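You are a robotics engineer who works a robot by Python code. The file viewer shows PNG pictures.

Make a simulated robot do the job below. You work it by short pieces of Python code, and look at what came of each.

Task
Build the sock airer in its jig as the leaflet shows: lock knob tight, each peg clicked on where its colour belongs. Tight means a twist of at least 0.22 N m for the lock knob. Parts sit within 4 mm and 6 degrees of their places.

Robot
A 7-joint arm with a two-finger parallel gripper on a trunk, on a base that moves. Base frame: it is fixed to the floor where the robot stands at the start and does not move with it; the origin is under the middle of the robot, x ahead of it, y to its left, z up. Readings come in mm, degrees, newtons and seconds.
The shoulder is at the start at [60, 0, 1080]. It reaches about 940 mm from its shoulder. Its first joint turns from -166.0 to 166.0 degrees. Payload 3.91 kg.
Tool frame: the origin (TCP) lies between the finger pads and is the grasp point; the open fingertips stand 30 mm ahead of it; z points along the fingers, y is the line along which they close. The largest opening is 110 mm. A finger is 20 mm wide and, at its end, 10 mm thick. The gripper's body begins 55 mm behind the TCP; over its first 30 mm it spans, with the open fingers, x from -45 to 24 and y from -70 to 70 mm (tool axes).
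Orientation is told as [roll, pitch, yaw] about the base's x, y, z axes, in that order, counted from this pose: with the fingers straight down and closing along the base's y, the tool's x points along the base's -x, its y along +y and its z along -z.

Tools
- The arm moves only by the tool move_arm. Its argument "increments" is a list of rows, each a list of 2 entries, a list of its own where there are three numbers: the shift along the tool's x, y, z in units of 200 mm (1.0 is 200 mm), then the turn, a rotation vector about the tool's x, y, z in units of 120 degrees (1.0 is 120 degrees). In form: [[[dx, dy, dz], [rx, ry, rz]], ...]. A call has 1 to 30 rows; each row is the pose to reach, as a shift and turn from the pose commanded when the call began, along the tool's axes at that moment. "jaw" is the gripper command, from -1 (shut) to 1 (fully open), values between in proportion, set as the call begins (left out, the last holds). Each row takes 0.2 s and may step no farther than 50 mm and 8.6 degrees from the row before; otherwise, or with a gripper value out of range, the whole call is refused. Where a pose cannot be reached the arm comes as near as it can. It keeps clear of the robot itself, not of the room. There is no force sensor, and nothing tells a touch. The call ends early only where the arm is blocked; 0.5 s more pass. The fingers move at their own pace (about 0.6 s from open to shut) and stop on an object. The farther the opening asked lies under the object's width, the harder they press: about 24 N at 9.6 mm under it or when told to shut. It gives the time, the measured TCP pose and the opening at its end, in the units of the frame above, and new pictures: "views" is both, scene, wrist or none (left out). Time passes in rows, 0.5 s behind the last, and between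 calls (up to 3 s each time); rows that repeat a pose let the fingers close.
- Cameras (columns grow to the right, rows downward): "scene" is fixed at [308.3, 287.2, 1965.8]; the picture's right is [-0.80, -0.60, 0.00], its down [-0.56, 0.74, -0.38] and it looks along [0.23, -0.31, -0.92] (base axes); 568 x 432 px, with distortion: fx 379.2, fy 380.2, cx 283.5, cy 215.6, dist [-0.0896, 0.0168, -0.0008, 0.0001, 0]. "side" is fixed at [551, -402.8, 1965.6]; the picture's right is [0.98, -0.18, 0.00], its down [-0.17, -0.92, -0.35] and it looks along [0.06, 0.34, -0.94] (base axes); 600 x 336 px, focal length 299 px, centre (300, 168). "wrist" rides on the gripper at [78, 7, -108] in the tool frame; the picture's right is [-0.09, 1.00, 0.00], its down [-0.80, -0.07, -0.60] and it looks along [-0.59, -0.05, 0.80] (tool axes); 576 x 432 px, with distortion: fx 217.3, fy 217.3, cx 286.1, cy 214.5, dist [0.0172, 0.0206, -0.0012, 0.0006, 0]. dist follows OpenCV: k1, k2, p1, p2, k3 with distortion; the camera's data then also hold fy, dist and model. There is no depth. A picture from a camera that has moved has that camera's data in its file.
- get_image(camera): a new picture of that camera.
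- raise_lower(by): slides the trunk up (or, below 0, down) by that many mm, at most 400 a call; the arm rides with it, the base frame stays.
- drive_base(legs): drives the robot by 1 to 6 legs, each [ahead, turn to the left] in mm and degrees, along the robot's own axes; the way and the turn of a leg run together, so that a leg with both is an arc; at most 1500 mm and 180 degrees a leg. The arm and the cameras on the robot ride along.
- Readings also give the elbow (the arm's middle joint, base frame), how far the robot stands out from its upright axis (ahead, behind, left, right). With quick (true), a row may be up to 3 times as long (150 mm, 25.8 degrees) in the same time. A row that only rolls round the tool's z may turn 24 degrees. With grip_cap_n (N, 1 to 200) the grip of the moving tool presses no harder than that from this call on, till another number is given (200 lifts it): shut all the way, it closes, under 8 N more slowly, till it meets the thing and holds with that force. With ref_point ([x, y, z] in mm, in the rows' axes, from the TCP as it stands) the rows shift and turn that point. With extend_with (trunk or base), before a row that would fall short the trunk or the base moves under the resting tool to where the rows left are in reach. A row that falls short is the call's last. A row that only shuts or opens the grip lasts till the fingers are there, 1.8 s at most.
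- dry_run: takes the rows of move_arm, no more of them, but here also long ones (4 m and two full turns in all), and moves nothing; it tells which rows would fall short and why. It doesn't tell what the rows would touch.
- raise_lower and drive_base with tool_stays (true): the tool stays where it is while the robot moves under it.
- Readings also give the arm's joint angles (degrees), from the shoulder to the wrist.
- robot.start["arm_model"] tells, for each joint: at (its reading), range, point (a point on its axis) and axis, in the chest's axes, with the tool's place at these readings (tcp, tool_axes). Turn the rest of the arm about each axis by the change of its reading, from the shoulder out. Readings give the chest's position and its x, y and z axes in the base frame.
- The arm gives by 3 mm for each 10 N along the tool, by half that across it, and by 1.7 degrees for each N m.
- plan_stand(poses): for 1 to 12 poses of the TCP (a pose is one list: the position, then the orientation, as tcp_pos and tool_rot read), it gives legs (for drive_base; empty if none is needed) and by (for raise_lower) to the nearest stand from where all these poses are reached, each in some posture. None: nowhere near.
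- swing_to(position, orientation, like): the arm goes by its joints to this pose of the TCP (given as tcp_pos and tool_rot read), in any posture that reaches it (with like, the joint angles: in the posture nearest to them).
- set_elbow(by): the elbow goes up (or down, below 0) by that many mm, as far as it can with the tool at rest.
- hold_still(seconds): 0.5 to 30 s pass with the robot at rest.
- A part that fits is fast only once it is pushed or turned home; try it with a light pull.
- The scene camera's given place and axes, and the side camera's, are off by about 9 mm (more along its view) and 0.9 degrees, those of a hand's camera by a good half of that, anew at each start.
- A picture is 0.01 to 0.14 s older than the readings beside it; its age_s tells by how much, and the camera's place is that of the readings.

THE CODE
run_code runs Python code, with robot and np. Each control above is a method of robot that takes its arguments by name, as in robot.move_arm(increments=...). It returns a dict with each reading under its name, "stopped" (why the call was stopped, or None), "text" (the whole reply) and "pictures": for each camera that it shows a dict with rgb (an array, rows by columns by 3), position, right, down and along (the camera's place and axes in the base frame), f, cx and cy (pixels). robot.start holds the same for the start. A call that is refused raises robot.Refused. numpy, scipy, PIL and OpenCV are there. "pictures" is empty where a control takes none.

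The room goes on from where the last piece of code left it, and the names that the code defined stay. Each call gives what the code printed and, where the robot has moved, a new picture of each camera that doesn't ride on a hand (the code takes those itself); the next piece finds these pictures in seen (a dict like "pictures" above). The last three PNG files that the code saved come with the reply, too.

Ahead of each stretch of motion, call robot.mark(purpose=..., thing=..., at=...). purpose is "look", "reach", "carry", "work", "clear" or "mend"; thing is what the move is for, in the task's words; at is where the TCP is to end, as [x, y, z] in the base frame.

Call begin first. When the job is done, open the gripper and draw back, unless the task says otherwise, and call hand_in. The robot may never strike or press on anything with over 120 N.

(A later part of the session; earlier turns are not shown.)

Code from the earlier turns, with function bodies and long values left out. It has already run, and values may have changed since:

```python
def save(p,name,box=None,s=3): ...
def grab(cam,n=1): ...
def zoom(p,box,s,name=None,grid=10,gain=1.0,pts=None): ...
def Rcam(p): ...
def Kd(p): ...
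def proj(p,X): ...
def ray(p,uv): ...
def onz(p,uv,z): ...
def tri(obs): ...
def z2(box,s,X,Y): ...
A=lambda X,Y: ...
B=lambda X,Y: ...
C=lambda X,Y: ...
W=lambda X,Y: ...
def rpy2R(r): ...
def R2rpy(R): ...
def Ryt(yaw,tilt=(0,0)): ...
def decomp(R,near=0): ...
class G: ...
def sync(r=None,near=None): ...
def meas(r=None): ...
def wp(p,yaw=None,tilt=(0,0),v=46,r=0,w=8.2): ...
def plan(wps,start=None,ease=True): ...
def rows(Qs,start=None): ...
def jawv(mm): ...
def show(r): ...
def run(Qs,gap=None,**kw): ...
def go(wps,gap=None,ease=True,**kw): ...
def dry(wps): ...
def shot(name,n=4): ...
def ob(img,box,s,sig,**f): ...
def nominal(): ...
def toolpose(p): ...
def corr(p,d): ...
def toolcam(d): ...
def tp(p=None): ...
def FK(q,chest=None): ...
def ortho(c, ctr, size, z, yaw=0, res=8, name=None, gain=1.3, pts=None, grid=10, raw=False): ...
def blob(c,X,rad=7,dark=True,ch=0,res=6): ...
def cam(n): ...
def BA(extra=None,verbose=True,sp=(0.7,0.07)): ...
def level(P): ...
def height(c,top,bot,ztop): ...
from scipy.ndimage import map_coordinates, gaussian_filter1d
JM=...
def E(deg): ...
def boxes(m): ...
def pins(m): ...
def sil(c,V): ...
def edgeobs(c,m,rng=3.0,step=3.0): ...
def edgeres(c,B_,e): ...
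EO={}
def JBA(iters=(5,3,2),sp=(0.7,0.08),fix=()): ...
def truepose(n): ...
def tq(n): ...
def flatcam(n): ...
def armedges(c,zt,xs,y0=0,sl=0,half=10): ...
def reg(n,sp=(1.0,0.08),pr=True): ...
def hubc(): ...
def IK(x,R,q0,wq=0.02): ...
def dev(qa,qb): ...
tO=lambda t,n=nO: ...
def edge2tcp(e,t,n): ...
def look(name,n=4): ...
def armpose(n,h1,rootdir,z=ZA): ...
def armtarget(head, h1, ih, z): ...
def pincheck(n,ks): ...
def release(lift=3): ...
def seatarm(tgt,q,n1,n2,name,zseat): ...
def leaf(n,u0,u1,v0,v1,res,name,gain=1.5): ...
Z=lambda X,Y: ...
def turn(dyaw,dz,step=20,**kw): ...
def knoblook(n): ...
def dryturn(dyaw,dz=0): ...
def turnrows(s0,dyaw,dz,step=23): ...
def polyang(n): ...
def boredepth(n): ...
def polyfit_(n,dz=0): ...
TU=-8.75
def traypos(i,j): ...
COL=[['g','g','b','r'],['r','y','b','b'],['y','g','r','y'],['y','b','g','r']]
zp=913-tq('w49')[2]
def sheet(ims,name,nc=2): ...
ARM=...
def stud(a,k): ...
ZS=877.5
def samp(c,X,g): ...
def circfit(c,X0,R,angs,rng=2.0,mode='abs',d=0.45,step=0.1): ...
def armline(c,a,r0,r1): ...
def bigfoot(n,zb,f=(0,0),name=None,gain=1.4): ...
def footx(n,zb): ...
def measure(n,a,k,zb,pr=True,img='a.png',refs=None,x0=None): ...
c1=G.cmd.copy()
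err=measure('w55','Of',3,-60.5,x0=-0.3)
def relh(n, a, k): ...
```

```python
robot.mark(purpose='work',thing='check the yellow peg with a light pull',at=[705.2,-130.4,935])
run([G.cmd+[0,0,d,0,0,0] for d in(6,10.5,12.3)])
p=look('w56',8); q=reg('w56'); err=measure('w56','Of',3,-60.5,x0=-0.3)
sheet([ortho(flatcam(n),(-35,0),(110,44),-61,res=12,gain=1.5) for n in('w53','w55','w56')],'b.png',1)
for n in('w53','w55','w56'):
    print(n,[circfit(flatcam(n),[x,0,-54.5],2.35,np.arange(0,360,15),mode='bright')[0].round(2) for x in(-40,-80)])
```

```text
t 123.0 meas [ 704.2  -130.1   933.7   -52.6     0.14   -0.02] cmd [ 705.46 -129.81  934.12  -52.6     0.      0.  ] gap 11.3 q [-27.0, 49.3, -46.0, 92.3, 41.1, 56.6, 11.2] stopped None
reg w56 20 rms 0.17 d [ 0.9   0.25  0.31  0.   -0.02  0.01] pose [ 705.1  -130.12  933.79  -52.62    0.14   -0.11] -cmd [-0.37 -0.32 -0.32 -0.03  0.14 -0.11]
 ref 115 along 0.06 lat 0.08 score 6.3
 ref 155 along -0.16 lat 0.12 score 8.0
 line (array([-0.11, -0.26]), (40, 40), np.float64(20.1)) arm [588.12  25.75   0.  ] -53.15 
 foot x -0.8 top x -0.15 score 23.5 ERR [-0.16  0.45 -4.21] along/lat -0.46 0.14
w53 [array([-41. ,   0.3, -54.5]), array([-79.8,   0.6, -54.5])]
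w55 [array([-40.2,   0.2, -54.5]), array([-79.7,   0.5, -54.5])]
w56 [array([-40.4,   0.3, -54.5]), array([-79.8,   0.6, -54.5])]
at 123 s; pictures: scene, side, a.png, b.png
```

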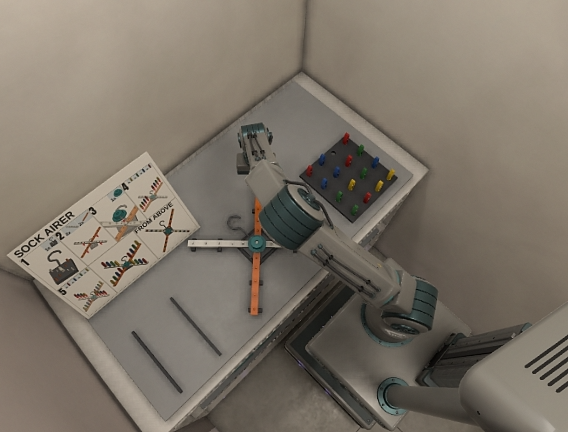

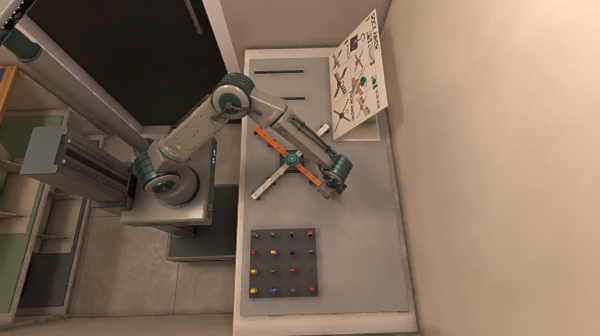

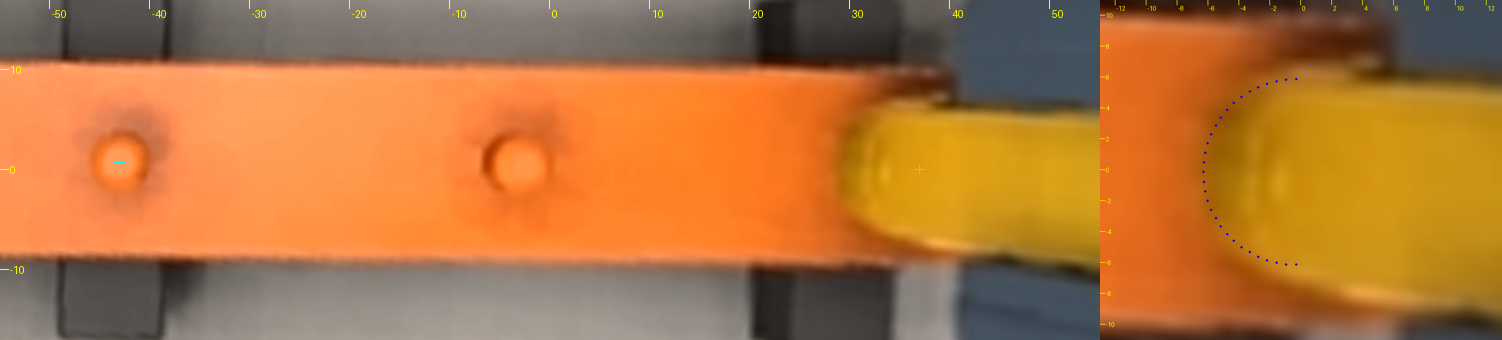

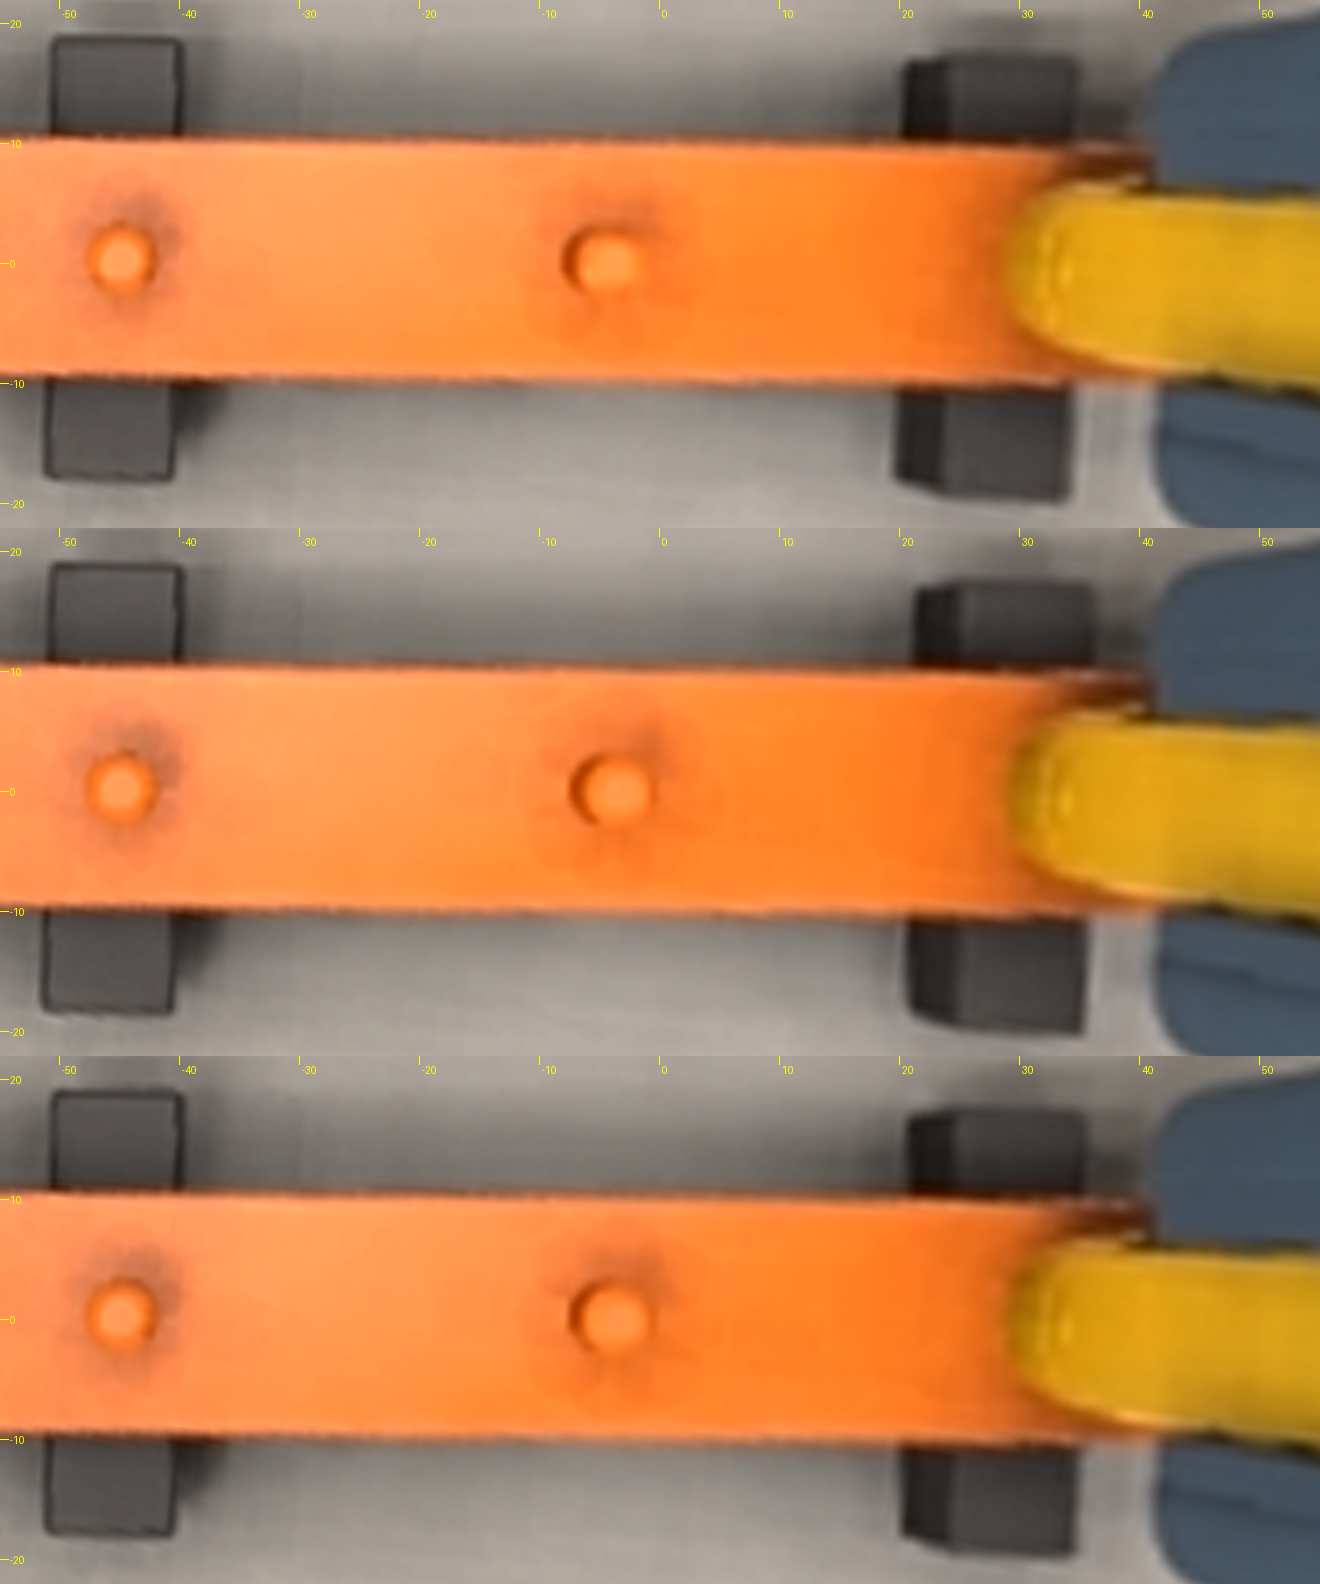

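```python
NAME=dict(r='red',g='green',b='blue',y='yellow'); AN=dict(Of='far orange',On='near orange',Wf='far white',Wn='near white')
WANT=dict(O='rbgy',W='ygbr'); DONE={('Of',3):(3,2)}; G.n=60; G.lift=2.6
def nm():
    G.n+=1; return 'w%d'%G.n
def fl(v): return [round(float(x),1) for x in v]
def pegslit(n):
    fc=flatcam(n); zp=913-tq(n)[2]; g=fc['rgb'].astype(np.float32)
    im,XY=ortho(fc,(-1,0),(5,24),zp,res=10,raw=True); im=im.astype(float); prof=im.mean(1); sat=(prof.max(1)-prof.min(1))/(prof.max(1)+5)
    ys=XY[:,0,1]; m=sat>0.5*(sat.max()+np.percentile(sat,10)); return ys[m].mean(),np.ptp(ys[m]),prof[m].mean(0).round(0)
def pick(i,j,psi):
    col=COL[j][i]; g=traypos(i,j); G.cur=(i,j)
    robot.mark(purpose='reach',thing=NAME[col]+' peg',at=fl([*g[:2],911]))
    c1=G.cmd-[0,0,G.lift,0,0,0]
    Qs=np.r_[[c1,c1],plan([wp([*c1[:2],988],c1[3],v=35,r=20),wp(g+[0,0,982],psi,r=30),wp(g+[0,0,930],psi,v=30,r=8),wp(g+[0,0,911],psi,v=16)],start=c1)]
    run(Qs,gap=30)
    n=nm(); look(n,4); y,w,rgb=pegslit(n); e=tq(n)-G.cmd; print(' at peg: y',round(y,1),'w',round(w,1),rgb,'err',e.round(1))
    G.pickim=ortho(flatcam(n),(-15,0),(60,34),913-tq(n)[2],res=10,gain=1.5)
    assert abs(y)<3 and 9<w<15 and np.abs(e[:3]).max()<3.5
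    G.zpick=0.5*(911.2+tq(n)[2])
    c1=G.cmd.copy()
    if abs(y)>1.2: c1[:3]+=y*E(psi+90); run([c1,c1,c1],gap=0)
    else: run([c1],gap=0)
    assert 10.3<G.last['finger_gap']<12.3
    G.zb=850.6-G.zpick; G.zseat=G.zpick+20.8
def carry(a,k,psi0):
    col=COL[G.cur[1]][G.cur[0]]; assert col==WANT[a[0]][k] and (a,k) not in DONE
    S=stud(a,k); psi=ARM[a]['h']+180*np.round((psi0-ARM[a]['h'])/180); zh=ZS+3.6-G.zb-0.3; G.tgt=(a,k); G.psi=psi
    robot.mark(purpose='carry',thing='%s peg to the %s arm'%(NAME[col],AN[a]),at=fl([*S[:2],G.zseat]))
    go([wp([*G.cmd[:2],1003],G.cmd[3],v=38,r=45),wp(S+[0,0,1003],psi,r=35),wp(S+[0,0,zh+12],psi,v=28,r=6),wp(S+[0,0,zh],psi,v=11)])
    n=G.hov=nm(); look(n,8); reg(n); G.err=measure(n,a,k,G.zb); return G.err
def zoomscale(n1,n2):
    # how far the arm has moved away from the camera between two pictures (mm), from its apparent width and stud places
    out=[]
    for n in(n1,n2):
        fc=flatcam(n); g=fc['rgb'].astype(np.float32); z=G.zb-0.9; s=np.arange(-3,3.01,0.02); W_=[]
        for x in np.arange(G.xr[0],G.xr[1],1.0):
            ys=[]
            for sg in(-1,1):
                f=samp(fc,np.c_[np.full(len(s),x),sg*(10+s),np.full(len(s),z)],g)[:,0]; gr=np.clip(-gaussian_filter1d(f,12,order=1),0,None)**3
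                ys.append(10+(s*gr).sum()/(gr.sum()+1e-9))
            W_.append(sum(ys))
        out.append(np.array(W_))
    d=out[0]/out[1]-1; return float(np.mean(np.sort(d)[len(d)//4:len(d)-len(d)//4]))*165
def press(err=None):
    a,k=G.tgt; err=G.err if err is None else err; col=NAME[WANT[a[0]][k]]; S=stud(a,k); q=tq(G.hov)
    assert np.linalg.norm(err[:2])<4.5 and 1.5<err[2]<6
    robot.mark(purpose='work',thing='click the %s peg onto the %s arm'%(col,AN[a]),at=fl([*S[:2],G.zseat]))
    c1=G.cmd.copy(); c1[:2]-=err[:2]; c1[3]=ARM[a]['h']+180*np.round((c1[3]-ARM[a]['h'])/180); D=q[2]-G.zseat; off=q[2]-c1[2]
    ds=(0.4,1.2,2.8,5.5,9.5,D+4,D+8) if np.linalg.norm(err[:2])>1.8 else (1,2.5,5.5,9.5,D+4,D+8)
    run([c1-[0,0,d,0,0,0] for d in ds])
    n1=nm(); look(n1,8); q1=reg(n1); h=q1[2]-G.zseat; print(' pressed: above seat',round(h,2),'top x',round(footx(n1,G.zb)[1],2),'was',round(footx(G.hov,G.zb)[1],2))
    G.n1=n1
    if h>1.7: print('NOT HOME?'); measure(n1,a,k,G.zb,x0=G.f[0]); return False
    robot.mark(purpose='work',thing='check the %s peg with a light pull'%col,at=fl([*S[:2],G.zseat+3]))
    up=q1[2]-off+3.6-G.cmd[2]
    run([G.cmd+[0,0,d,0,0,0] for d in(up*0.5,up-1.5,up)]); G.lift=3.0
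    n2=G.n2=nm(); look(n2,8); q2=reg(n2)
    side=np.sign(E(q[3])@E(ARM[a]['h'])); G.xr=(-32,-13) if side>0 or k<3 else (-13,-8)
    rise=q2[2]-q1[2]; sep=zoomscale(n1,n2); print(' pull: hand rose',round(rise,2),'arm fell away',round(sep,2),'| hover check',round(zoomscale(n1,G.hov),2),'vs',round(q[2]-q1[2],2))
    sheet([ortho(flatcam(n),(-35,0),(120,30),G.zb-0.9,res=10,gain=1.5 if a[0]=='O' else 1.1) for n in(n1,n2)],'b.png',1)
    measure(n1,a,k,G.zb,pr=False,img=None,x0=G.f[0])
    ok=sep<0.55*rise+0.1
    if ok: DONE[(a,k)]=G.cur
    print('HOLDS' if ok else 'CHECK'); return ok
G.zb=-60.5; G.xr=(-32,-13); print('test',zoomscale('w55','w56'),zoomscale('w55','w53'),zoomscale('w55','w52'),pegslit('w49'))
pick(2,3,TU-90)
carry('Of',2,-53); G.pickim.save('c.png')
```

```text
test 0.1744553183555431 2.76042192952231 8.92649704655175 (np.float64(0.75), np.float64(12.6), array([81., 62., 20.]))
t 126.5 meas [ 511.5  -436.1   913.3   -98.9    -0.21   -0.07] cmd [ 510.77 -436.41  911.    -98.75    0.      0.  ] gap 30.1 q [7.1, 53.7, -52.4, 95.1, 49.6, 57.0, 13.2] stopped None
 at peg: y 0.2 w 11.2 [35. 55. 30.] err [-0.3  0.1  1.8 -0.1 -0.1 -0.2]
t 127.1 meas [ 511.5  -436.2   913.2   -98.9    -0.21   -0.07] cmd [ 510.77 -436.41  911.    -98.75    0.      0.  ] gap 11.5 q [7.1, 53.7, -52.4, 95.1, 49.6, 57.0, 13.2] stopped None
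t 130.4 meas [ 680.8  -100.    943.    -53.3     0.14   -0.02] cmd [681.08 -98.27 942.18 -53.15   0.     0.  ] gap 11.5 q [-32.3, 45.2, -47.0, 98.9, 40.2, 54.1, 13.5] stopped None
reg w62 12 rms 0.12 d [ 0.72 -0.4   0.63 -0.   -0.01 -0.01] pose [680.84 -99.2  941.76 -53.3    0.15  -0.11] -cmd [-0.24 -0.93 -0.43 -0.15  0.15 -0.11]
 ref 75 along 0.22 lat -0.04 score 5.7
 ref 115 along -0.3 lat 0.1 score 7.6
 line (array([ 0.06, -0.08]), (40, 40), np.float64(19.8)) arm [587.9   25.64   0.  ] -53.09 
 foot x -0.85 top x -0.65 score 55.7 ERR [-0.61 -0.24  2.87] along/lat -0.17 -0.63
at 130 s; pictures: scene, side, a.png, c.png
```

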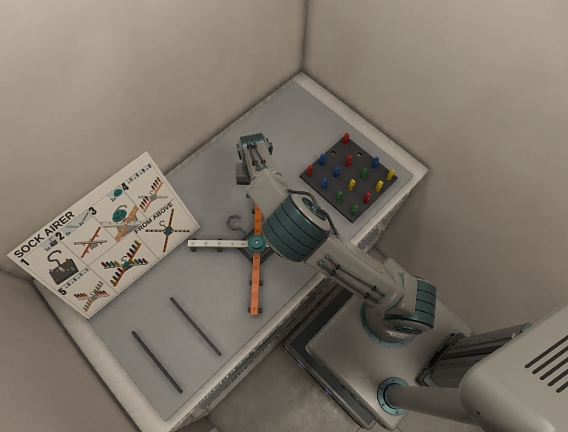

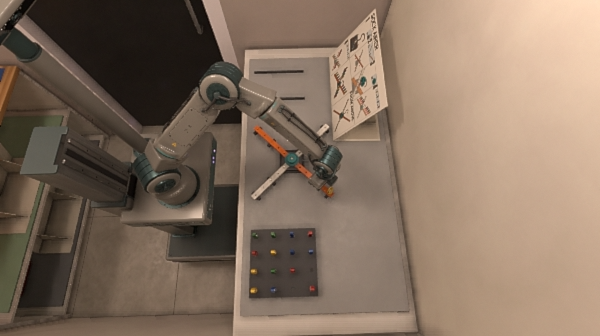

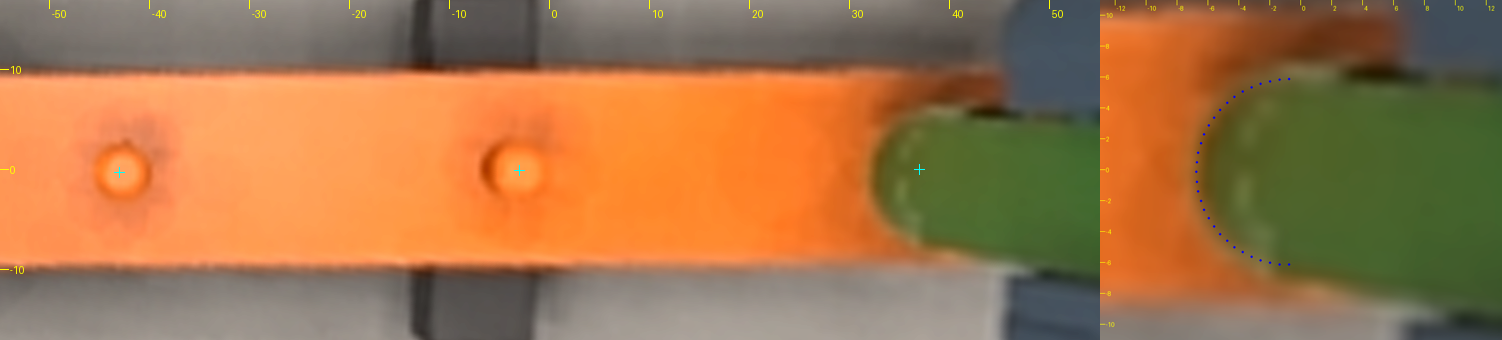

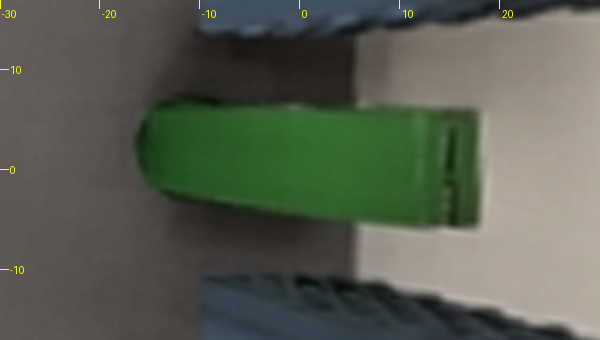

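```python
ok=press()
```

```text
t 131.9 meas [681.3  -98.6  933.   -53.3    0.46  -0.28] cmd [681.69 -98.03 925.21 -53.09   0.     0.  ] gap 11.5 q [-31.5, 46.0, -46.0, 99.1, 41.1, 52.9, 12.9] stopped None
reg w63 13 rms 0.12 d [ 0.24  0.13  0.49  0.01 -0.01  0.  ] pose [681.14 -98.62 932.45 -53.33   0.39  -0.43] -cmd [-0.55 -0.59  7.24 -0.24  0.39 -0.43]
 pressed: above seat -0.34 top x -0.65 was -0.65
t 132.9 meas [682.1  -98.   935.8  -53.3    0.22   0.04] cmd [681.69 -98.03 936.48 -53.09   0.     0.  ] gap 11.5 q [-31.8, 45.7, -46.3, 98.9, 40.4, 53.5, 13.5] stopped None
reg w64 15 rms 0.14 d [ 0.5   0.06  0.96  0.01 -0.01  0.  ] pose [682.01 -98.66 935.2  -53.31   0.29  -0.  ] -cmd [ 0.32 -0.63 -1.28 -0.22  0.29 -0.  ]
 pull: hand rose 2.75 arm fell away 0.61 | hover check 9.36 vs 9.31
HOLDS
at 133 s; pictures: scene, side, b.png
```

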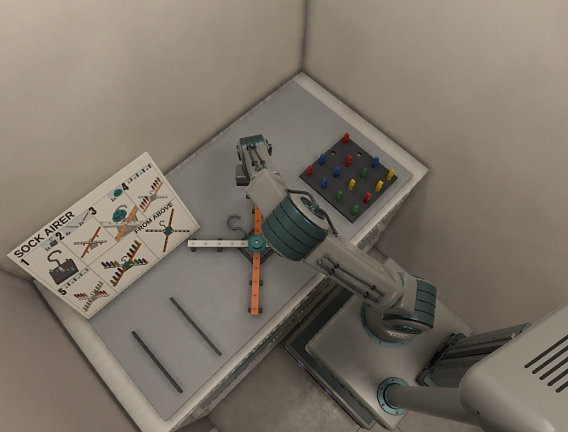

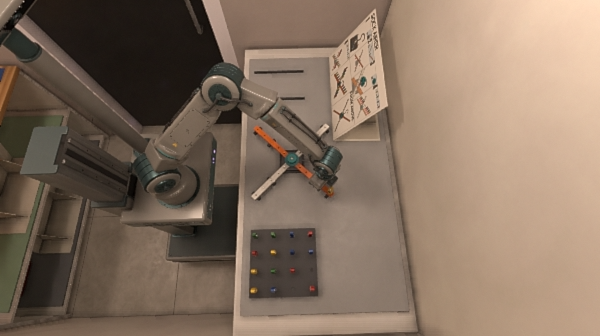

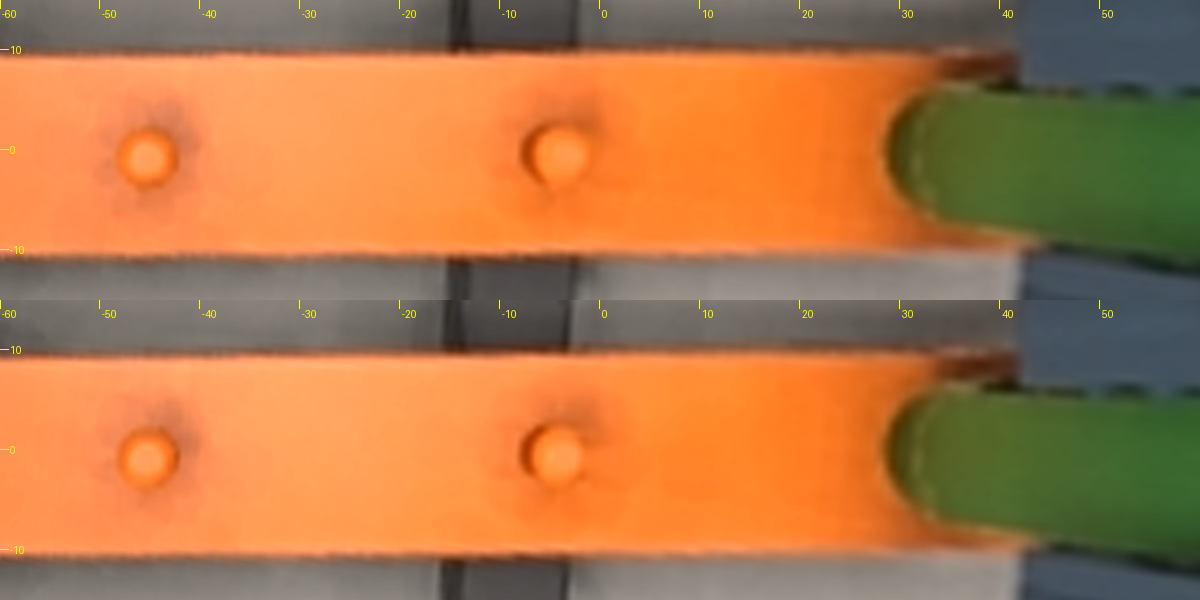

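```python
pick(3,1,TU-90)
carry('Of',1,-53)
```

```text
t 136.0 meas [ 592.5  -325.6   909.9   -98.9     0.2    -0.03] cmd [ 593.27 -327.7   911.    -98.75    0.      0.  ] gap 30.3 q [-9.3, 53.1, -53.9, 98.5, 51.1, 56.5, 25.5] stopped None
 at peg: y 1.2 w 11.2 [31. 38. 57.] err [-1.7  2.4 -0.7 -0.1  0.2 -0.1]
t 136.5 meas [ 592.6  -326.    909.5   -98.9     0.18   -0.13] cmd [ 593.27 -327.7   911.    -98.75    0.      0.  ] gap 11.5 q [-9.3, 53.1, -53.8, 98.5, 51.1, 56.4, 25.6] stopped None
t 139.4 meas [657.7  -65.7  940.7  -53.3    0.04  -0.22] cmd [657.14 -65.98 940.97 -53.05   0.     0.  ] gap 11.4 q [-37.8, 42.1, -47.6, 105.3, 39.8, 50.7, 15.6] stopped None
reg w66 13 rms 0.12 d [-0.49  0.19 -0.15 -0.01  0.02  0.  ] pose [656.57 -66.17 940.73 -53.27   0.01  -0.11] -cmd [-0.57 -0.19 -0.23 -0.22  0.01 -0.11]
 ref 43 along 0.64 lat 0.02 score 10.9
 ref 75 along 0.28 lat 0.04 score 8.2
 line (array([0.14, 0.19]), (34, 34), np.float64(20.0)) arm [588.22  25.5    0.  ] -52.91 
 foot x 1.1 top x 1.1 score 48.4 ERR [-0.36 -0.9   3.07] along/lat 0.51 -0.83
at 139 s; pictures: scene, side, a.png
```

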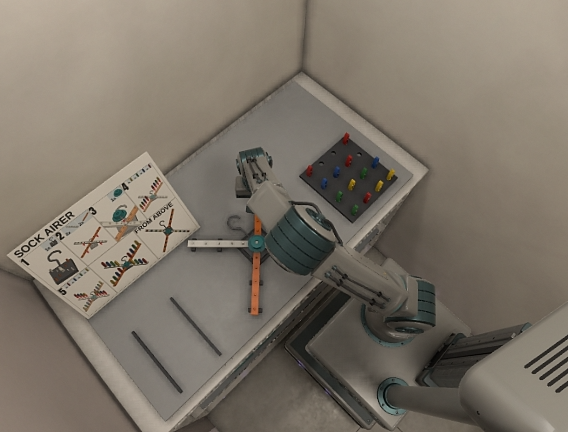

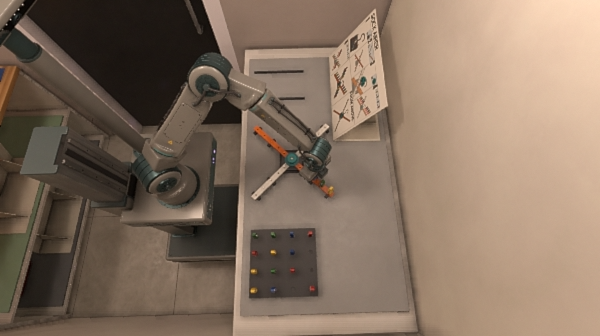

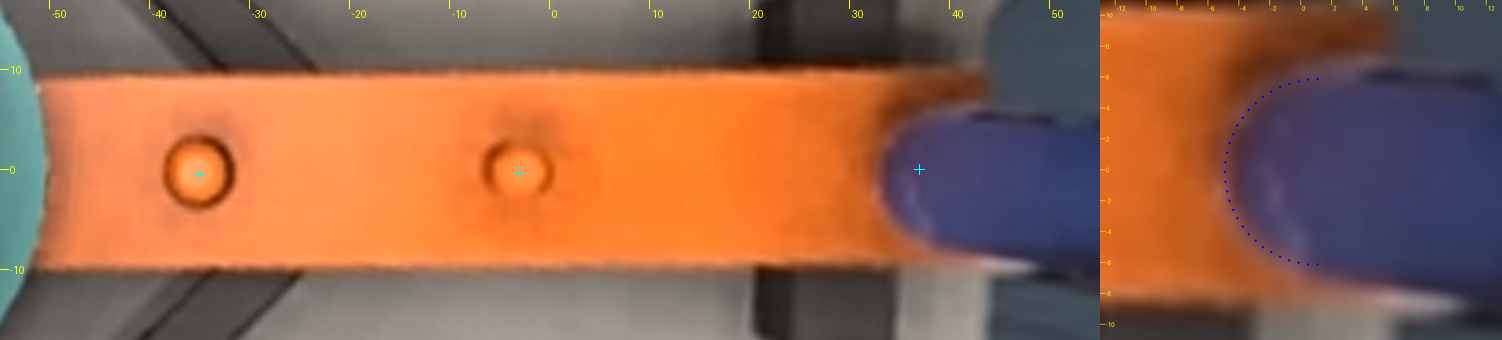

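```python
ok=press()
if ok:
    pick(3,3,TU-90)
    carry('Of',0,-53)
```

```text
t 140.8 meas [656.5 -65.5 931.5 -52.8   0.2  -0.1] cmd [657.5  -65.07 923.8  -52.91   0.     0.  ] gap 11.4 q [-37.5, 43.7, -47.5, 105.2, 41.8, 50.3, 13.6] stopped None
reg w67 12 rms 0.16 d [ 1.33  0.2   0.37 -0.   -0.03  0.04] pose [657.07 -65.24 930.89 -52.79   0.11  -0.14] -cmd [-0.43 -0.17  7.09  0.11  0.11 -0.14]
 pressed: above seat -0.67 top x 1.1 was 1.1
t 141.9 meas [656.4  -65.3  933.7  -52.8    0.08   0.06] cmd [657.5  -65.07 934.73 -52.91   0.     0.  ] gap 11.4 q [-37.8, 43.2, -47.8, 105.3, 41.2, 50.7, 14.0] stopped None
reg w68 9 rms 0.13 d [ 0.34  0.83  0.44  0.01 -0.01  0.  ] pose [656.53 -65.88 934.45 -52.78   0.19   0.02] -cmd [-0.97 -0.8  -0.28  0.13  0.19  0.02]
 pull: hand rose 3.56 arm fell away 0.91 | hover check 9.39 vs 9.84
HOLDS
t 146.0 meas [ 574.1  -443.5   911.1   -98.6     0.11    0.08] cmd [ 575.02 -446.3   911.    -98.75    0.      0.  ] gap 30.4 q [6.8, 59.4, -52.6, 82.8, 50.1, 63.1, 20.9] stopped None
 at peg: y 1.8 w 11.4 [73. 26. 22.] err [-1.8  3.   0.2  0.2  0.2  0. ]
t 146.7 meas [ 577.   -445.3   912.7   -99.1     0.23    0.17] cmd [ 576.84 -446.58  911.    -98.75    0.      0.  ] gap 11.0 q [6.9, 59.7, -52.6, 82.1, 50.1, 63.5, 21.8] stopped None
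t 150.5 meas [633.7 -33.3 940.9 -53.    0.3   0.1] cmd [633.61 -34.25 941.4  -52.85   0.     0.  ] gap 11.0 q [-43.6, 40.0, -49.3, 110.0, 40.3, 49.3, 17.1] stopped None
reg w70 76 rms 0.11 d [ 0.31  1.3   0.33  0.02 -0.06  0.03] pose [634.42 -34.75 942.07 -52.95   0.32   0.2 ] -cmd [ 0.8  -0.5   0.67 -0.1   0.32  0.2 ]
 ref 43 along -0.76 lat 0.32 score 8.1
 line (array([-0.02, -0.39]), (14, 14), np.float64(20.05)) arm [587.57  25.91   0.  ] -52.85 
 foot x -1.15 top x 0.0 score 28.4 ERR [0.54 0.29 3.98] along/lat 0.09 0.61
at 151 s; pictures: scene, side, b.png, a.png
```

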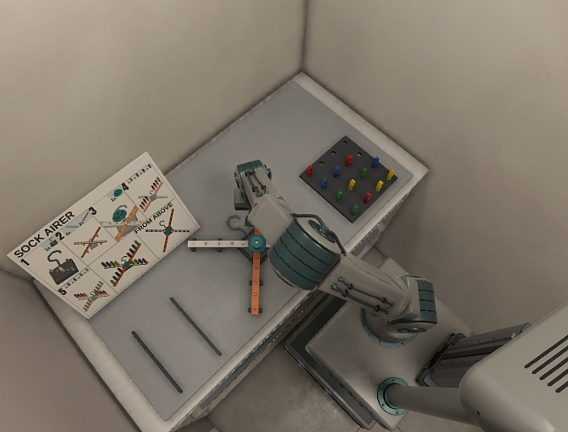

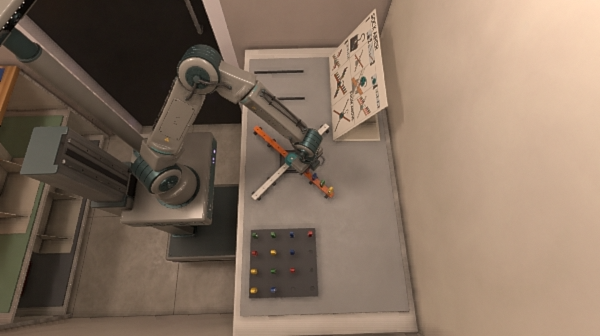

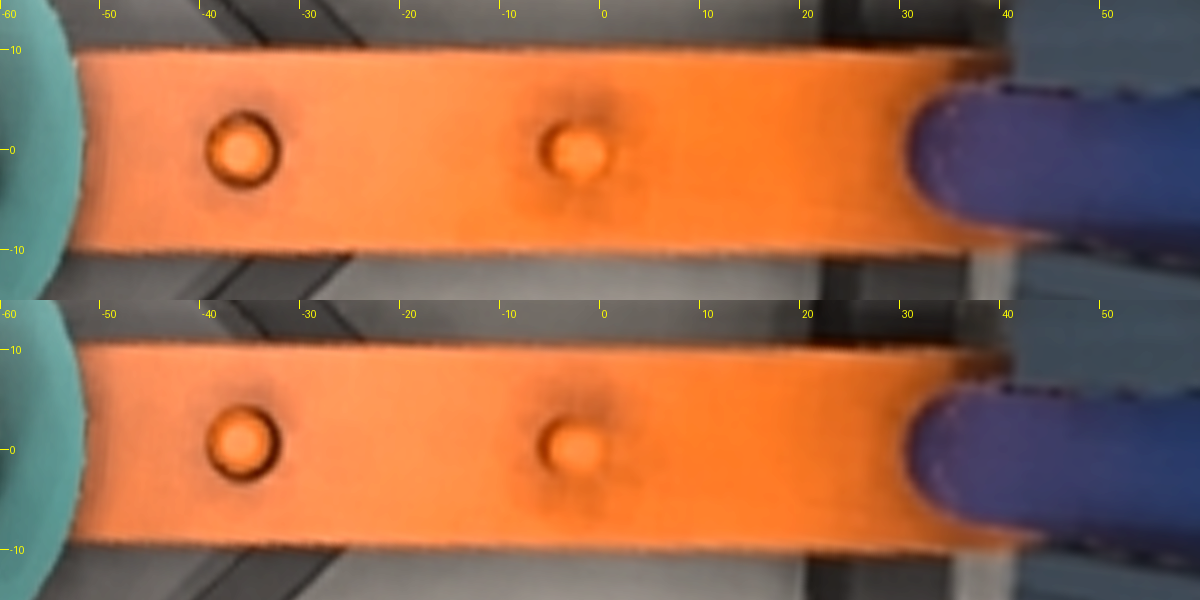

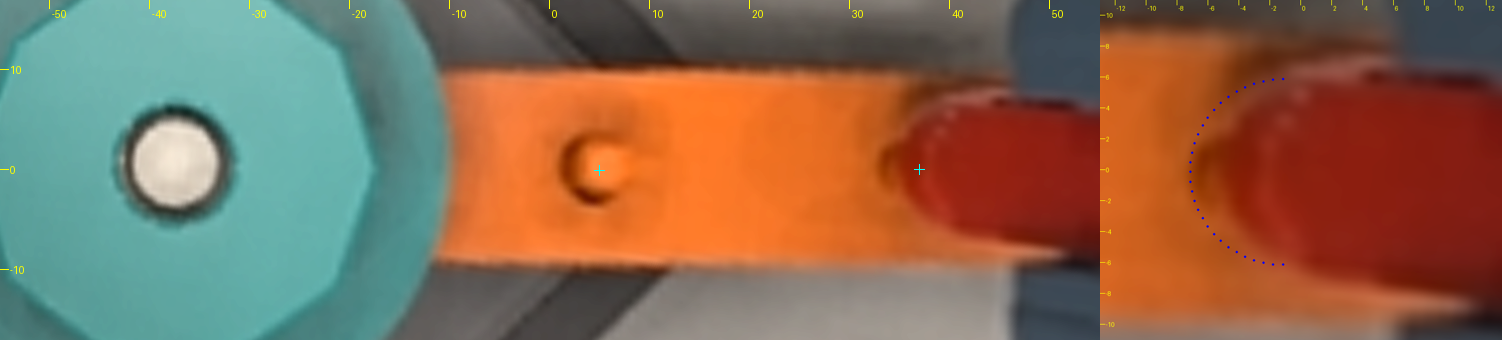

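```python
def footx(n,zb):
    fc=flatcam(n); g=fc['rgb'].astype(np.float32); U=np.array([E(a) for a in (118,126,134,142,150,158,202,210,218,226)]); o=np.arange(-3,3.01,0.05)
    O=np.c_[o,np.full(len(o),-0.15),np.full(len(o),zb)]
    def sc_(U):
        a=samp(fc,(O[:,None]+5.3*U).reshape(-1,3),g); b=samp(fc,(O[:,None]+6.7*U).reshape(-1,3),g)
        nr=lambda v:v/(v.sum(1,keepdims=True)+15)
        df=(nr(a)-nr(b)).reshape(len(o),len(U),3)*300
        return gaussian_filter1d(np.linalg.norm(df.mean(1),axis=1),4)
    sc=sc_(np.array([E(a) for a in np.arange(148,213,8)])); xf=o[sc.argmax()]
    s=np.arange(-1,7,0.05); pr=np.mean([samp(fc,np.c_[s,np.full(len(s),y),np.full(len(s),zb+62.4)],g) for y in(-2,-1,0,1,2)],0)
    gr=np.linalg.norm(gaussian_filter1d(pr,6,axis=0,order=1),axis=1); xt=s[10+gr[10:-10].argmax()]-3.0
    return xf,xt,sc.max()
for n,zb in(('w52',-60.5),('w62',-61.4),('w66',-60.2),('w70',G.zb)): print(n,np.round(footx(n,zb),2))
sheet([bigfoot('w70',G.zb,(1.1,-0.15)),ortho(flatcam('w70'),(0,0),(26,22),G.zb+62.4,res=26,gain=2,grid=2)],'b.png')
print(circfit(cam('w70'),ARM['Of']['o']+[0,0,887.5],4.3,np.arange(0,360,15),mode='bright'),ARM['Of'])
```

```text
w52 [-0.6  -0.15 18.99]
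w62 [ 0.1  -0.65 34.24]
w66 [ 1.3   1.15 52.14]
w70 [ 1.1   0.   30.38]
(array([588.86676685,  26.21097418, 887.5       ]), np.float32(13.687947)) {'h': np.float64(-52.85400902734277), 'o': array([587.56676685,  25.91097418,   0.        ])}
at 151 s; pictures: b.png
```

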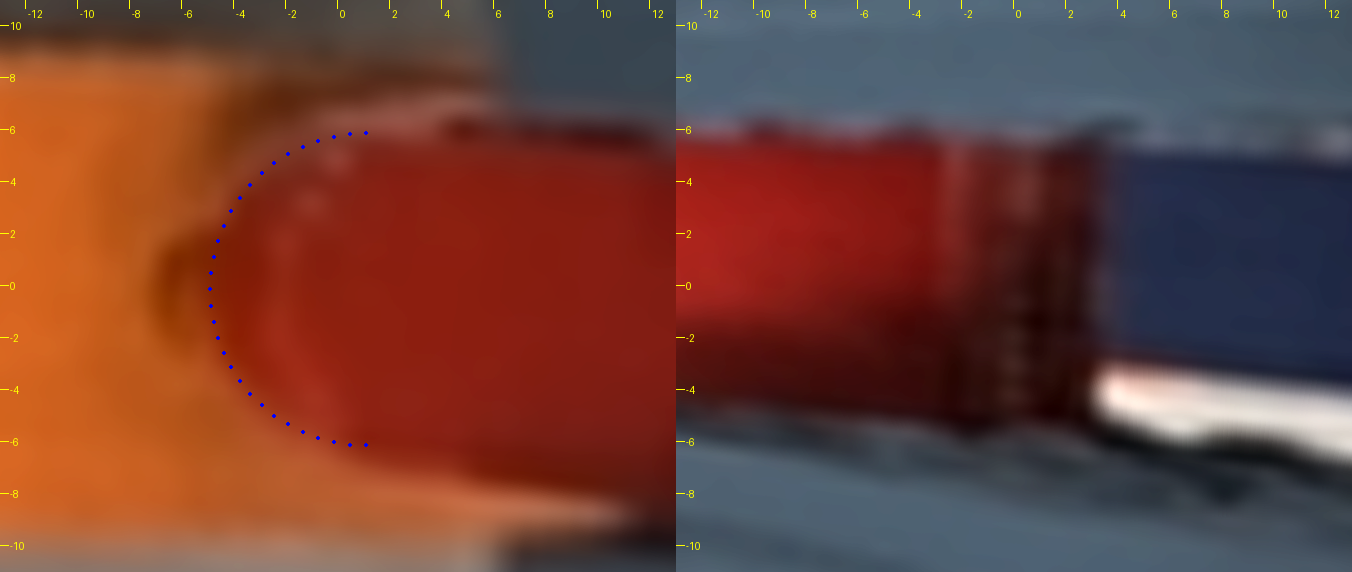

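```python
ARM['Of']['o']=ARM['Of']['o']+0.6*E(ARM['Of']['h']); G.zb=-61.2; G.zseat=871.4-G.zb
G.err=measure('w70','Of',0,G.zb,refs=[],x0=1.5,img=None)
ok=press()
```

```text
line (array([-0.18, -0.1 ]), (14, 14), np.float64(20.1)) arm [587.92  25.42   0.  ] -52.85 
 foot x 1.35 top x 0.45 score 30.3 ERR [ 1.78 -1.33  3.36] along/lat 2.14 0.62
t 152.1 meas [631.5  -32.7  933.3  -53.     0.36   0.02] cmd [631.83 -32.92 923.93 -52.85   0.     0.  ] gap 11.0 q [-42.9, 40.6, -48.1, 110.7, 41.4, 47.8, 16.3] stopped None
reg w71 81 rms 0.2 d [ 0.32  0.93  0.73  0.03 -0.02  0.03] pose [631.94 -33.77 932.99 -52.97   0.44  -0.02] -cmd [ 0.11 -0.86  9.05 -0.12  0.44 -0.02]
 pressed: above seat 0.39 top x 0.6 was 0.45
t 153.2 meas [631.7 -32.4 935.8 -53.1   0.    0. ] cmd [631.83 -32.92 935.92 -52.85   0.     0.  ] gap 11.0 q [-43.6, 40.1, -48.6, 111.0, 40.7, 47.7, 17.0] stopped None
reg w72 86 rms 0.12 d [ 0.07  0.38  0.6  -0.   -0.06 -0.06] pose [631.95 -32.98 935.57 -52.98  -0.12  -0.11] -cmd [ 0.12 -0.07 -0.35 -0.13 -0.12 -0.11]
 pull: hand rose 2.59 arm fell away 0.39 | hover check 8.59 vs 9.08
HOLDS
at 153 s; pictures: scene, side, b.png
```

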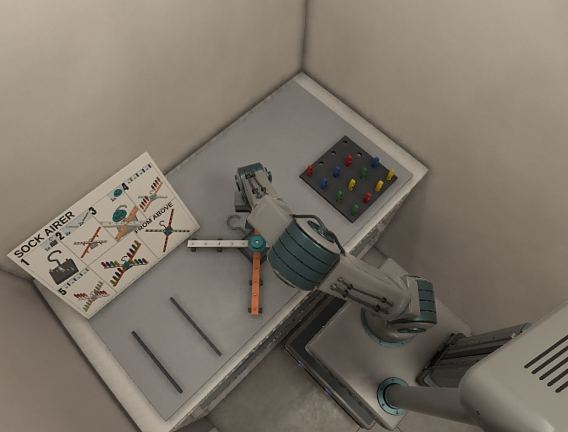

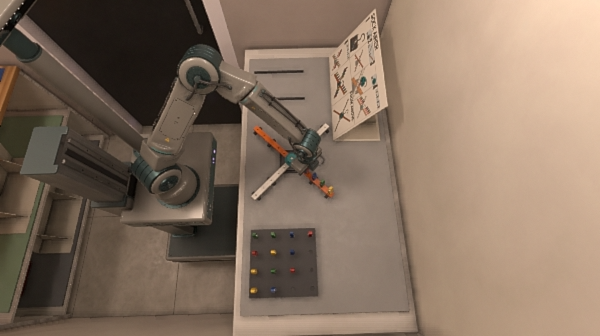

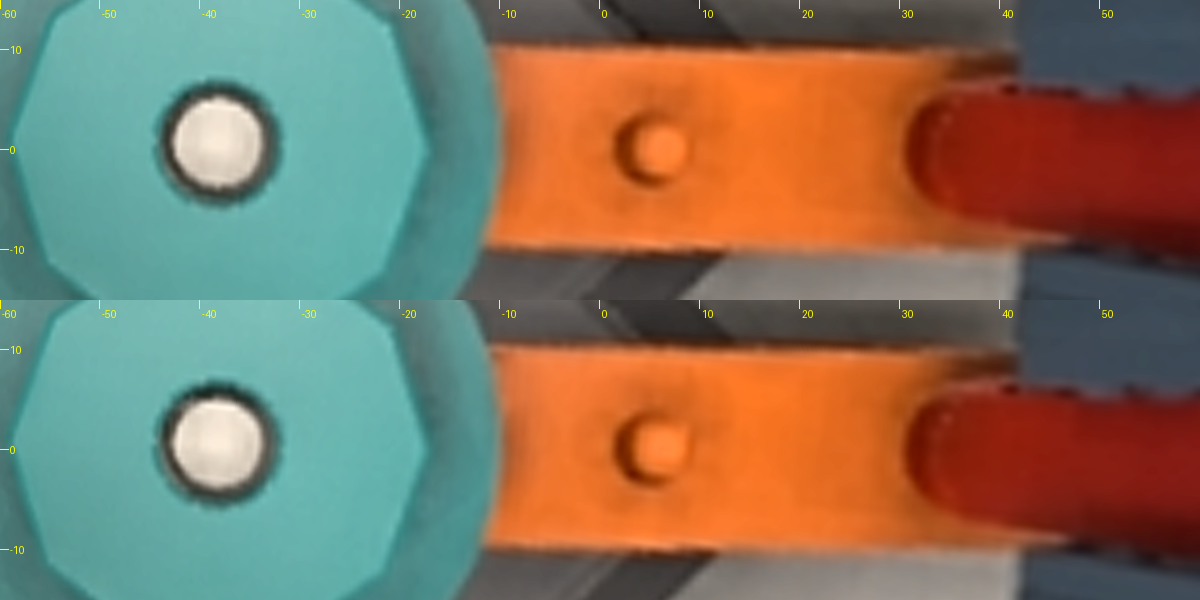

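```python
def footx(n,zb):
    fc=flatcam(n); g=fc['rgb'].astype(np.float32); o=np.arange(-3.5,3.51,0.05); U=np.array([E(a) for a in np.arange(148,213,8)])
    O=np.c_[o,np.full(len(o),-0.15),np.full(len(o),zb)]
    a=samp(fc,(O[:,None]+5.3*U).reshape(-1,3),g); b=samp(fc,(O[:,None]+6.7*U).reshape(-1,3),g); nr=lambda v:v/(v.sum(1,keepdims=True)+15)*300
    sc=gaussian_filter1d(np.linalg.norm((nr(a)-nr(b)).reshape(len(o),len(U),3).mean(1),axis=1),4); xc=o[sc.argmax()]
    sl=gaussian_filter1d(np.linalg.norm((a-b).reshape(len(o),len(U),3).mean(1),axis=1),4); xl=o[np.where(np.abs(o-xc)<1.2,sl,0).argmax()]
    xf=0.5*(xc+xl)
    s=np.arange(-1.5,7.5,0.05); pr=np.mean([samp(fc,np.c_[s,np.full(len(s),y),np.full(len(s),zb+62.4)],g) for y in(-2,-1,0,1,2)],0)
    gr=np.linalg.norm(gaussian_filter1d(pr,6,axis=0,order=1),axis=1); xt=s[np.where(np.abs(s-3-xf)<1.6,gr,0).argmax()]-3.0
    return xf,xt,sc.max()
def pick(i,j,psi):
    col=COL[j][i]; g=traypos(i,j); G.cur=(i,j); assert (i,j) not in DONE.values()
    robot.mark(purpose='reach',thing=NAME[col]+' peg',at=fl([*g[:2],911]))
    c1=G.cmd-[0,0,G.lift,0,0,0]; g=g+[0.6,-0.9,0]
    Qs=np.r_[[c1,c1],plan([wp([*c1[:2],990],c1[3],v=35,r=20),wp(g+[0,0,982],psi,r=30),wp(g+[0,0,930],psi,v=28,r=8),wp(g+[0,0,911],psi,v=14)],start=c1)]
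    run(Qs,gap=30)
    n=nm(); look(n,4); y,w,rgb=pegslit(n); e=tq(n)-G.cmd; print(' at peg: y',round(y,1),'w',round(w,1),rgb,'err',e.round(1))
    G.pickim=ortho(flatcam(n),(-15,0),(60,34),913-tq(n)[2],res=10,gain=1.5)
    assert abs(y)<3.5 and 9<w<15 and np.abs(e[:3]).max()<4
    c1=G.cmd.copy(); z1=tq(n)[2]
    if abs(y)>1.3: c1[:3]+=0.8*y*E(psi+90); run([c1,c1,c1],gap=0)
    else: run([c1],gap=0)
    assert 10.3<G.last['finger_gap']<12.3
    n=nm(); look(n,2); G.zpick=0.35*911.2+0.15*z1+0.5*tq(n)[2]
    G.zb=850.6-G.zpick; G.zseat=G.zpick+20.8
# where the near orange arm lies, from the last picture at the knob
for n in('w47',):
    L=armline(cam(n),'On',50,170); print(L)
    kk=L[0]; A_=ARM['On']; pm=A_['o']+100*E(A_['h'])+np.polyval(kk,100)*E(A_['h']+90); A_['h']+=np.degrees(kk[0]); A_['o']=pm-100*E(A_['h'])
print(ARM['On'])
pick(2,2,TU-90)
carry('On',0,-53)
```

```text
(array([-0.00755696,  0.86287534]), 60, 60, np.float64(19.900000000000006))
{'h': np.float64(125.21845368512714), 'o': array([587.2971882 ,  26.99939521,   0.        ])}
t 156.9 meas [ 519.7  -378.6   910.8   -98.7     0.05    0.3 ] cmd [ 520.5  -378.01  911.    -98.75    0.      0.  ] gap 30.1 q [-1.1, 50.6, -53.6, 103.2, 50.2, 53.8, 14.9] stopped None
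 at peg: y 0.8 w 12.2 [69. 29. 26.] err [-1.2 -0.6  0.2 -0.   0.1  0.3]
t 157.4 meas [ 519.7  -378.7   910.8   -98.7     0.05    0.3 ] cmd [ 520.5  -378.01  911.    -98.75    0.      0.  ] gap 11.4 q [-1.1, 50.6, -53.6, 103.2, 50.2, 53.8, 14.9] stopped None
t 161.1 meas [544.4   87.2  940.2  -54.9    0.25   0.17] cmd [544.05  88.27 941.41 -54.78   0.     0.  ] gap 11.2 q [-68.4, 33.3, -54.4, 124.9, 41.6, 42.5, 31.8] stopped None
reg w75 36 rms 0.15 d [ 1.08  0.87  0.61  0.02 -0.04  0.07] pose [545.29  86.6  940.36 -54.82   0.19   0.18] -cmd [ 1.24 -1.67 -1.05 -0.04  0.19  0.18]
 ref 115 along -1.26 lat -0.2 score 6.4
 ref 155 along -1.41 lat -0.58 score 5.6
 line (array([0.89, 0.34]), (40, 40), np.float64(20.1)) arm [588.75  26.41   0.  ] 126.11 
 foot x -2.23 top x -2.35 score 38.5 ERR [-0.9   1.58  2.26] along/lat 1.81 -0.21
at 161 s; pictures: scene, side, a.png
```

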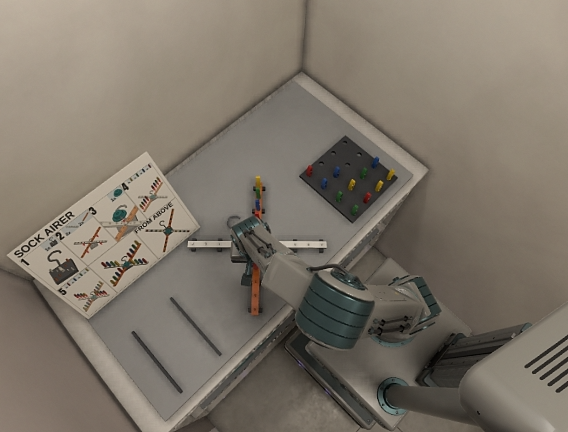

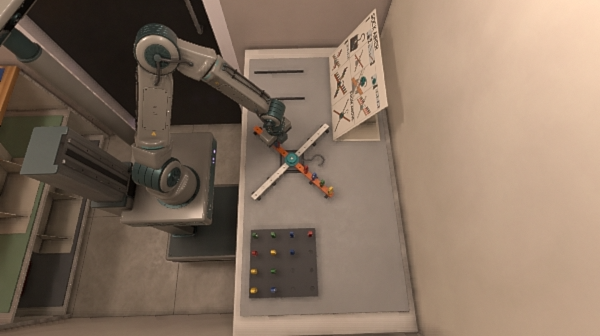

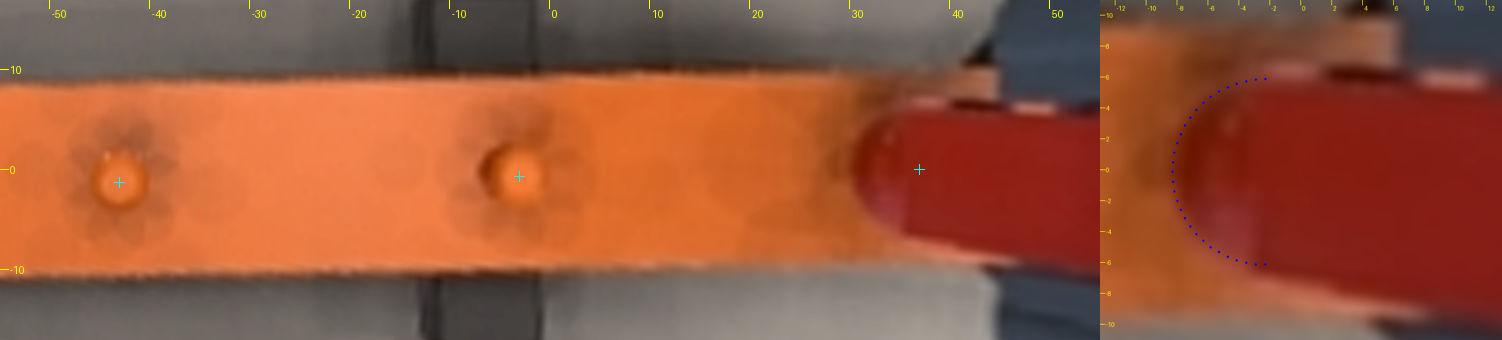

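```python
import inspect
def pick(i,j,psi):
    col=COL[j][i]; g=traypos(i,j); G.cur=(i,j); assert (i,j) not in DONE.values()
    robot.mark(purpose='reach',thing=NAME[col]+' peg',at=fl([*g[:2],911]))
    c1=G.cmd-[0,0,G.lift,0,0,0]; g=g+G.pre
    Qs=np.r_[[c1,c1],plan([wp([*c1[:2],990],c1[3],v=35,r=20),wp(g+[0,0,G.ztr],psi,r=30),wp(g+[0,0,930],psi,v=28,r=8),wp(g+[0,0,911],psi,v=14)],start=c1)]
    run(Qs,gap=30)
    n=nm(); look(n,4); y,w,rgb=pegslit(n); e=tq(n)-G.cmd; print(' at peg: y',round(y,1),'w',round(w,1),rgb,'err',e.round(1))
    G.pickim=ortho(flatcam(n),(-15,0),(60,34),913-tq(n)[2],res=10,gain=1.5)
    assert abs(y)<3.5 and 9<w<15 and np.abs(e[:3]).max()<4.5
    c1=G.cmd.copy(); z1=tq(n)[2]
    if abs(y)>1.3: c1[:3]+=0.8*y*E(psi+90); run([c1,c1,c1],gap=0)
    else: run([c1],gap=0)
    assert 10.3<G.last['finger_gap']<12.3
    n=nm(); look(n,2); G.zpick=0.35*911.2+0.15*z1+0.5*tq(n)[2]
    G.zb=850.6-G.zpick; G.zseat=G.zpick+20.8
G.pre=np.array([0.8,0,0]); G.ztr=982
ok=press()
if ok:
    pick(1,3,TU-90)
    carry('On',1,-53)
```

```text
t 162.8 meas [544.6   86.1  930.7  -54.     0.06  -0.08] cmd [544.94  86.69 925.06 -53.89   0.     0.  ] gap 11.2 q [-67.0, 34.0, -52.8, 125.1, 42.7, 41.0, 30.1] stopped None
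reg w76 41 rms 0.31 d [ 1.33  0.86 -0.1   0.02 -0.    0.01] pose [545.7   85.93 932.07 -54.03   0.1   -0.08] -cmd [ 0.76 -0.76  7.01 -0.14  0.1  -0.08]
 pressed: above seat 0.06 top x -2.3 was -2.35
t 163.6 meas [544.8  87.3 936.7 -54.1   0.    0. ] cmd [544.94  86.69 936.72 -53.89   0.     0.  ] gap 11.2 q [-67.7, 33.4, -53.5, 125.1, 41.7, 41.6, 31.0] stopped None
reg w77 44 rms 0.27 d [ 0.41  0.25  1.19 -0.   -0.02  0.06] pose [545.43  86.17 935.95 -54.03  -0.15  -0.03] -cmd [ 0.49 -0.52 -0.77 -0.14 -0.15 -0.03]
 pull: hand rose 3.88 arm fell away -0.58 | hover check 8.17 vs 8.29
HOLDS
t 167.9 meas [ 447.7  -424.4   911.6   -98.7    -0.03   -0.2 ] cmd [ 447.33 -426.52  911.    -98.75    0.      0.  ] gap 30.5 q [8.3, 48.8, -52.8, 105.8, 49.8, 52.0, 4.7] stopped None
 at peg: y -0.0 w 11.1 [27. 38. 62.] err [ 0.1  1.5  1.  -0.  -0.1 -0.1]
t 168.4 meas [ 447.4  -424.8   911.3   -98.7    -0.03   -0.2 ] cmd [ 447.33 -426.52  911.    -98.75    0.      0.  ] gap 11.4 q [8.4, 48.8, -52.8, 105.8, 49.8, 51.9, 4.7] stopped None
t 172.5 meas [520.9  119.5  941.7  -54.    -0.22  -0.04] cmd [521.17 119.49 941.72 -53.97   0.     0.  ] gap 11.0 q [-76.8, 32.6, -57.1, 127.4, 42.4, 41.8, 35.4] stopped None
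reg w80 29 rms 0.1 d [ 0.83  0.39  0.15 -0.   -0.05  0.01] pose [521.03 118.89 941.83 -53.87  -0.21  -0.06] -cmd [-0.13 -0.6   0.11  0.1  -0.21 -0.06]
 ref 155 along 0.1 lat -0.2 score 6.5
 ref 195 along -0.24 lat 0.18 score 5.3
 line (array([0.08, 0.37]), (40, 40), np.float64(20.0)) arm [588.68  26.31   0.  ] 126.11 
 foot x 0.4 top x 0.2 score 55.5 ERR [ 0.24 -0.89  3.41] along/lat -0.86 0.33
at 172 s; pictures: scene, side, b.png, a.png
```

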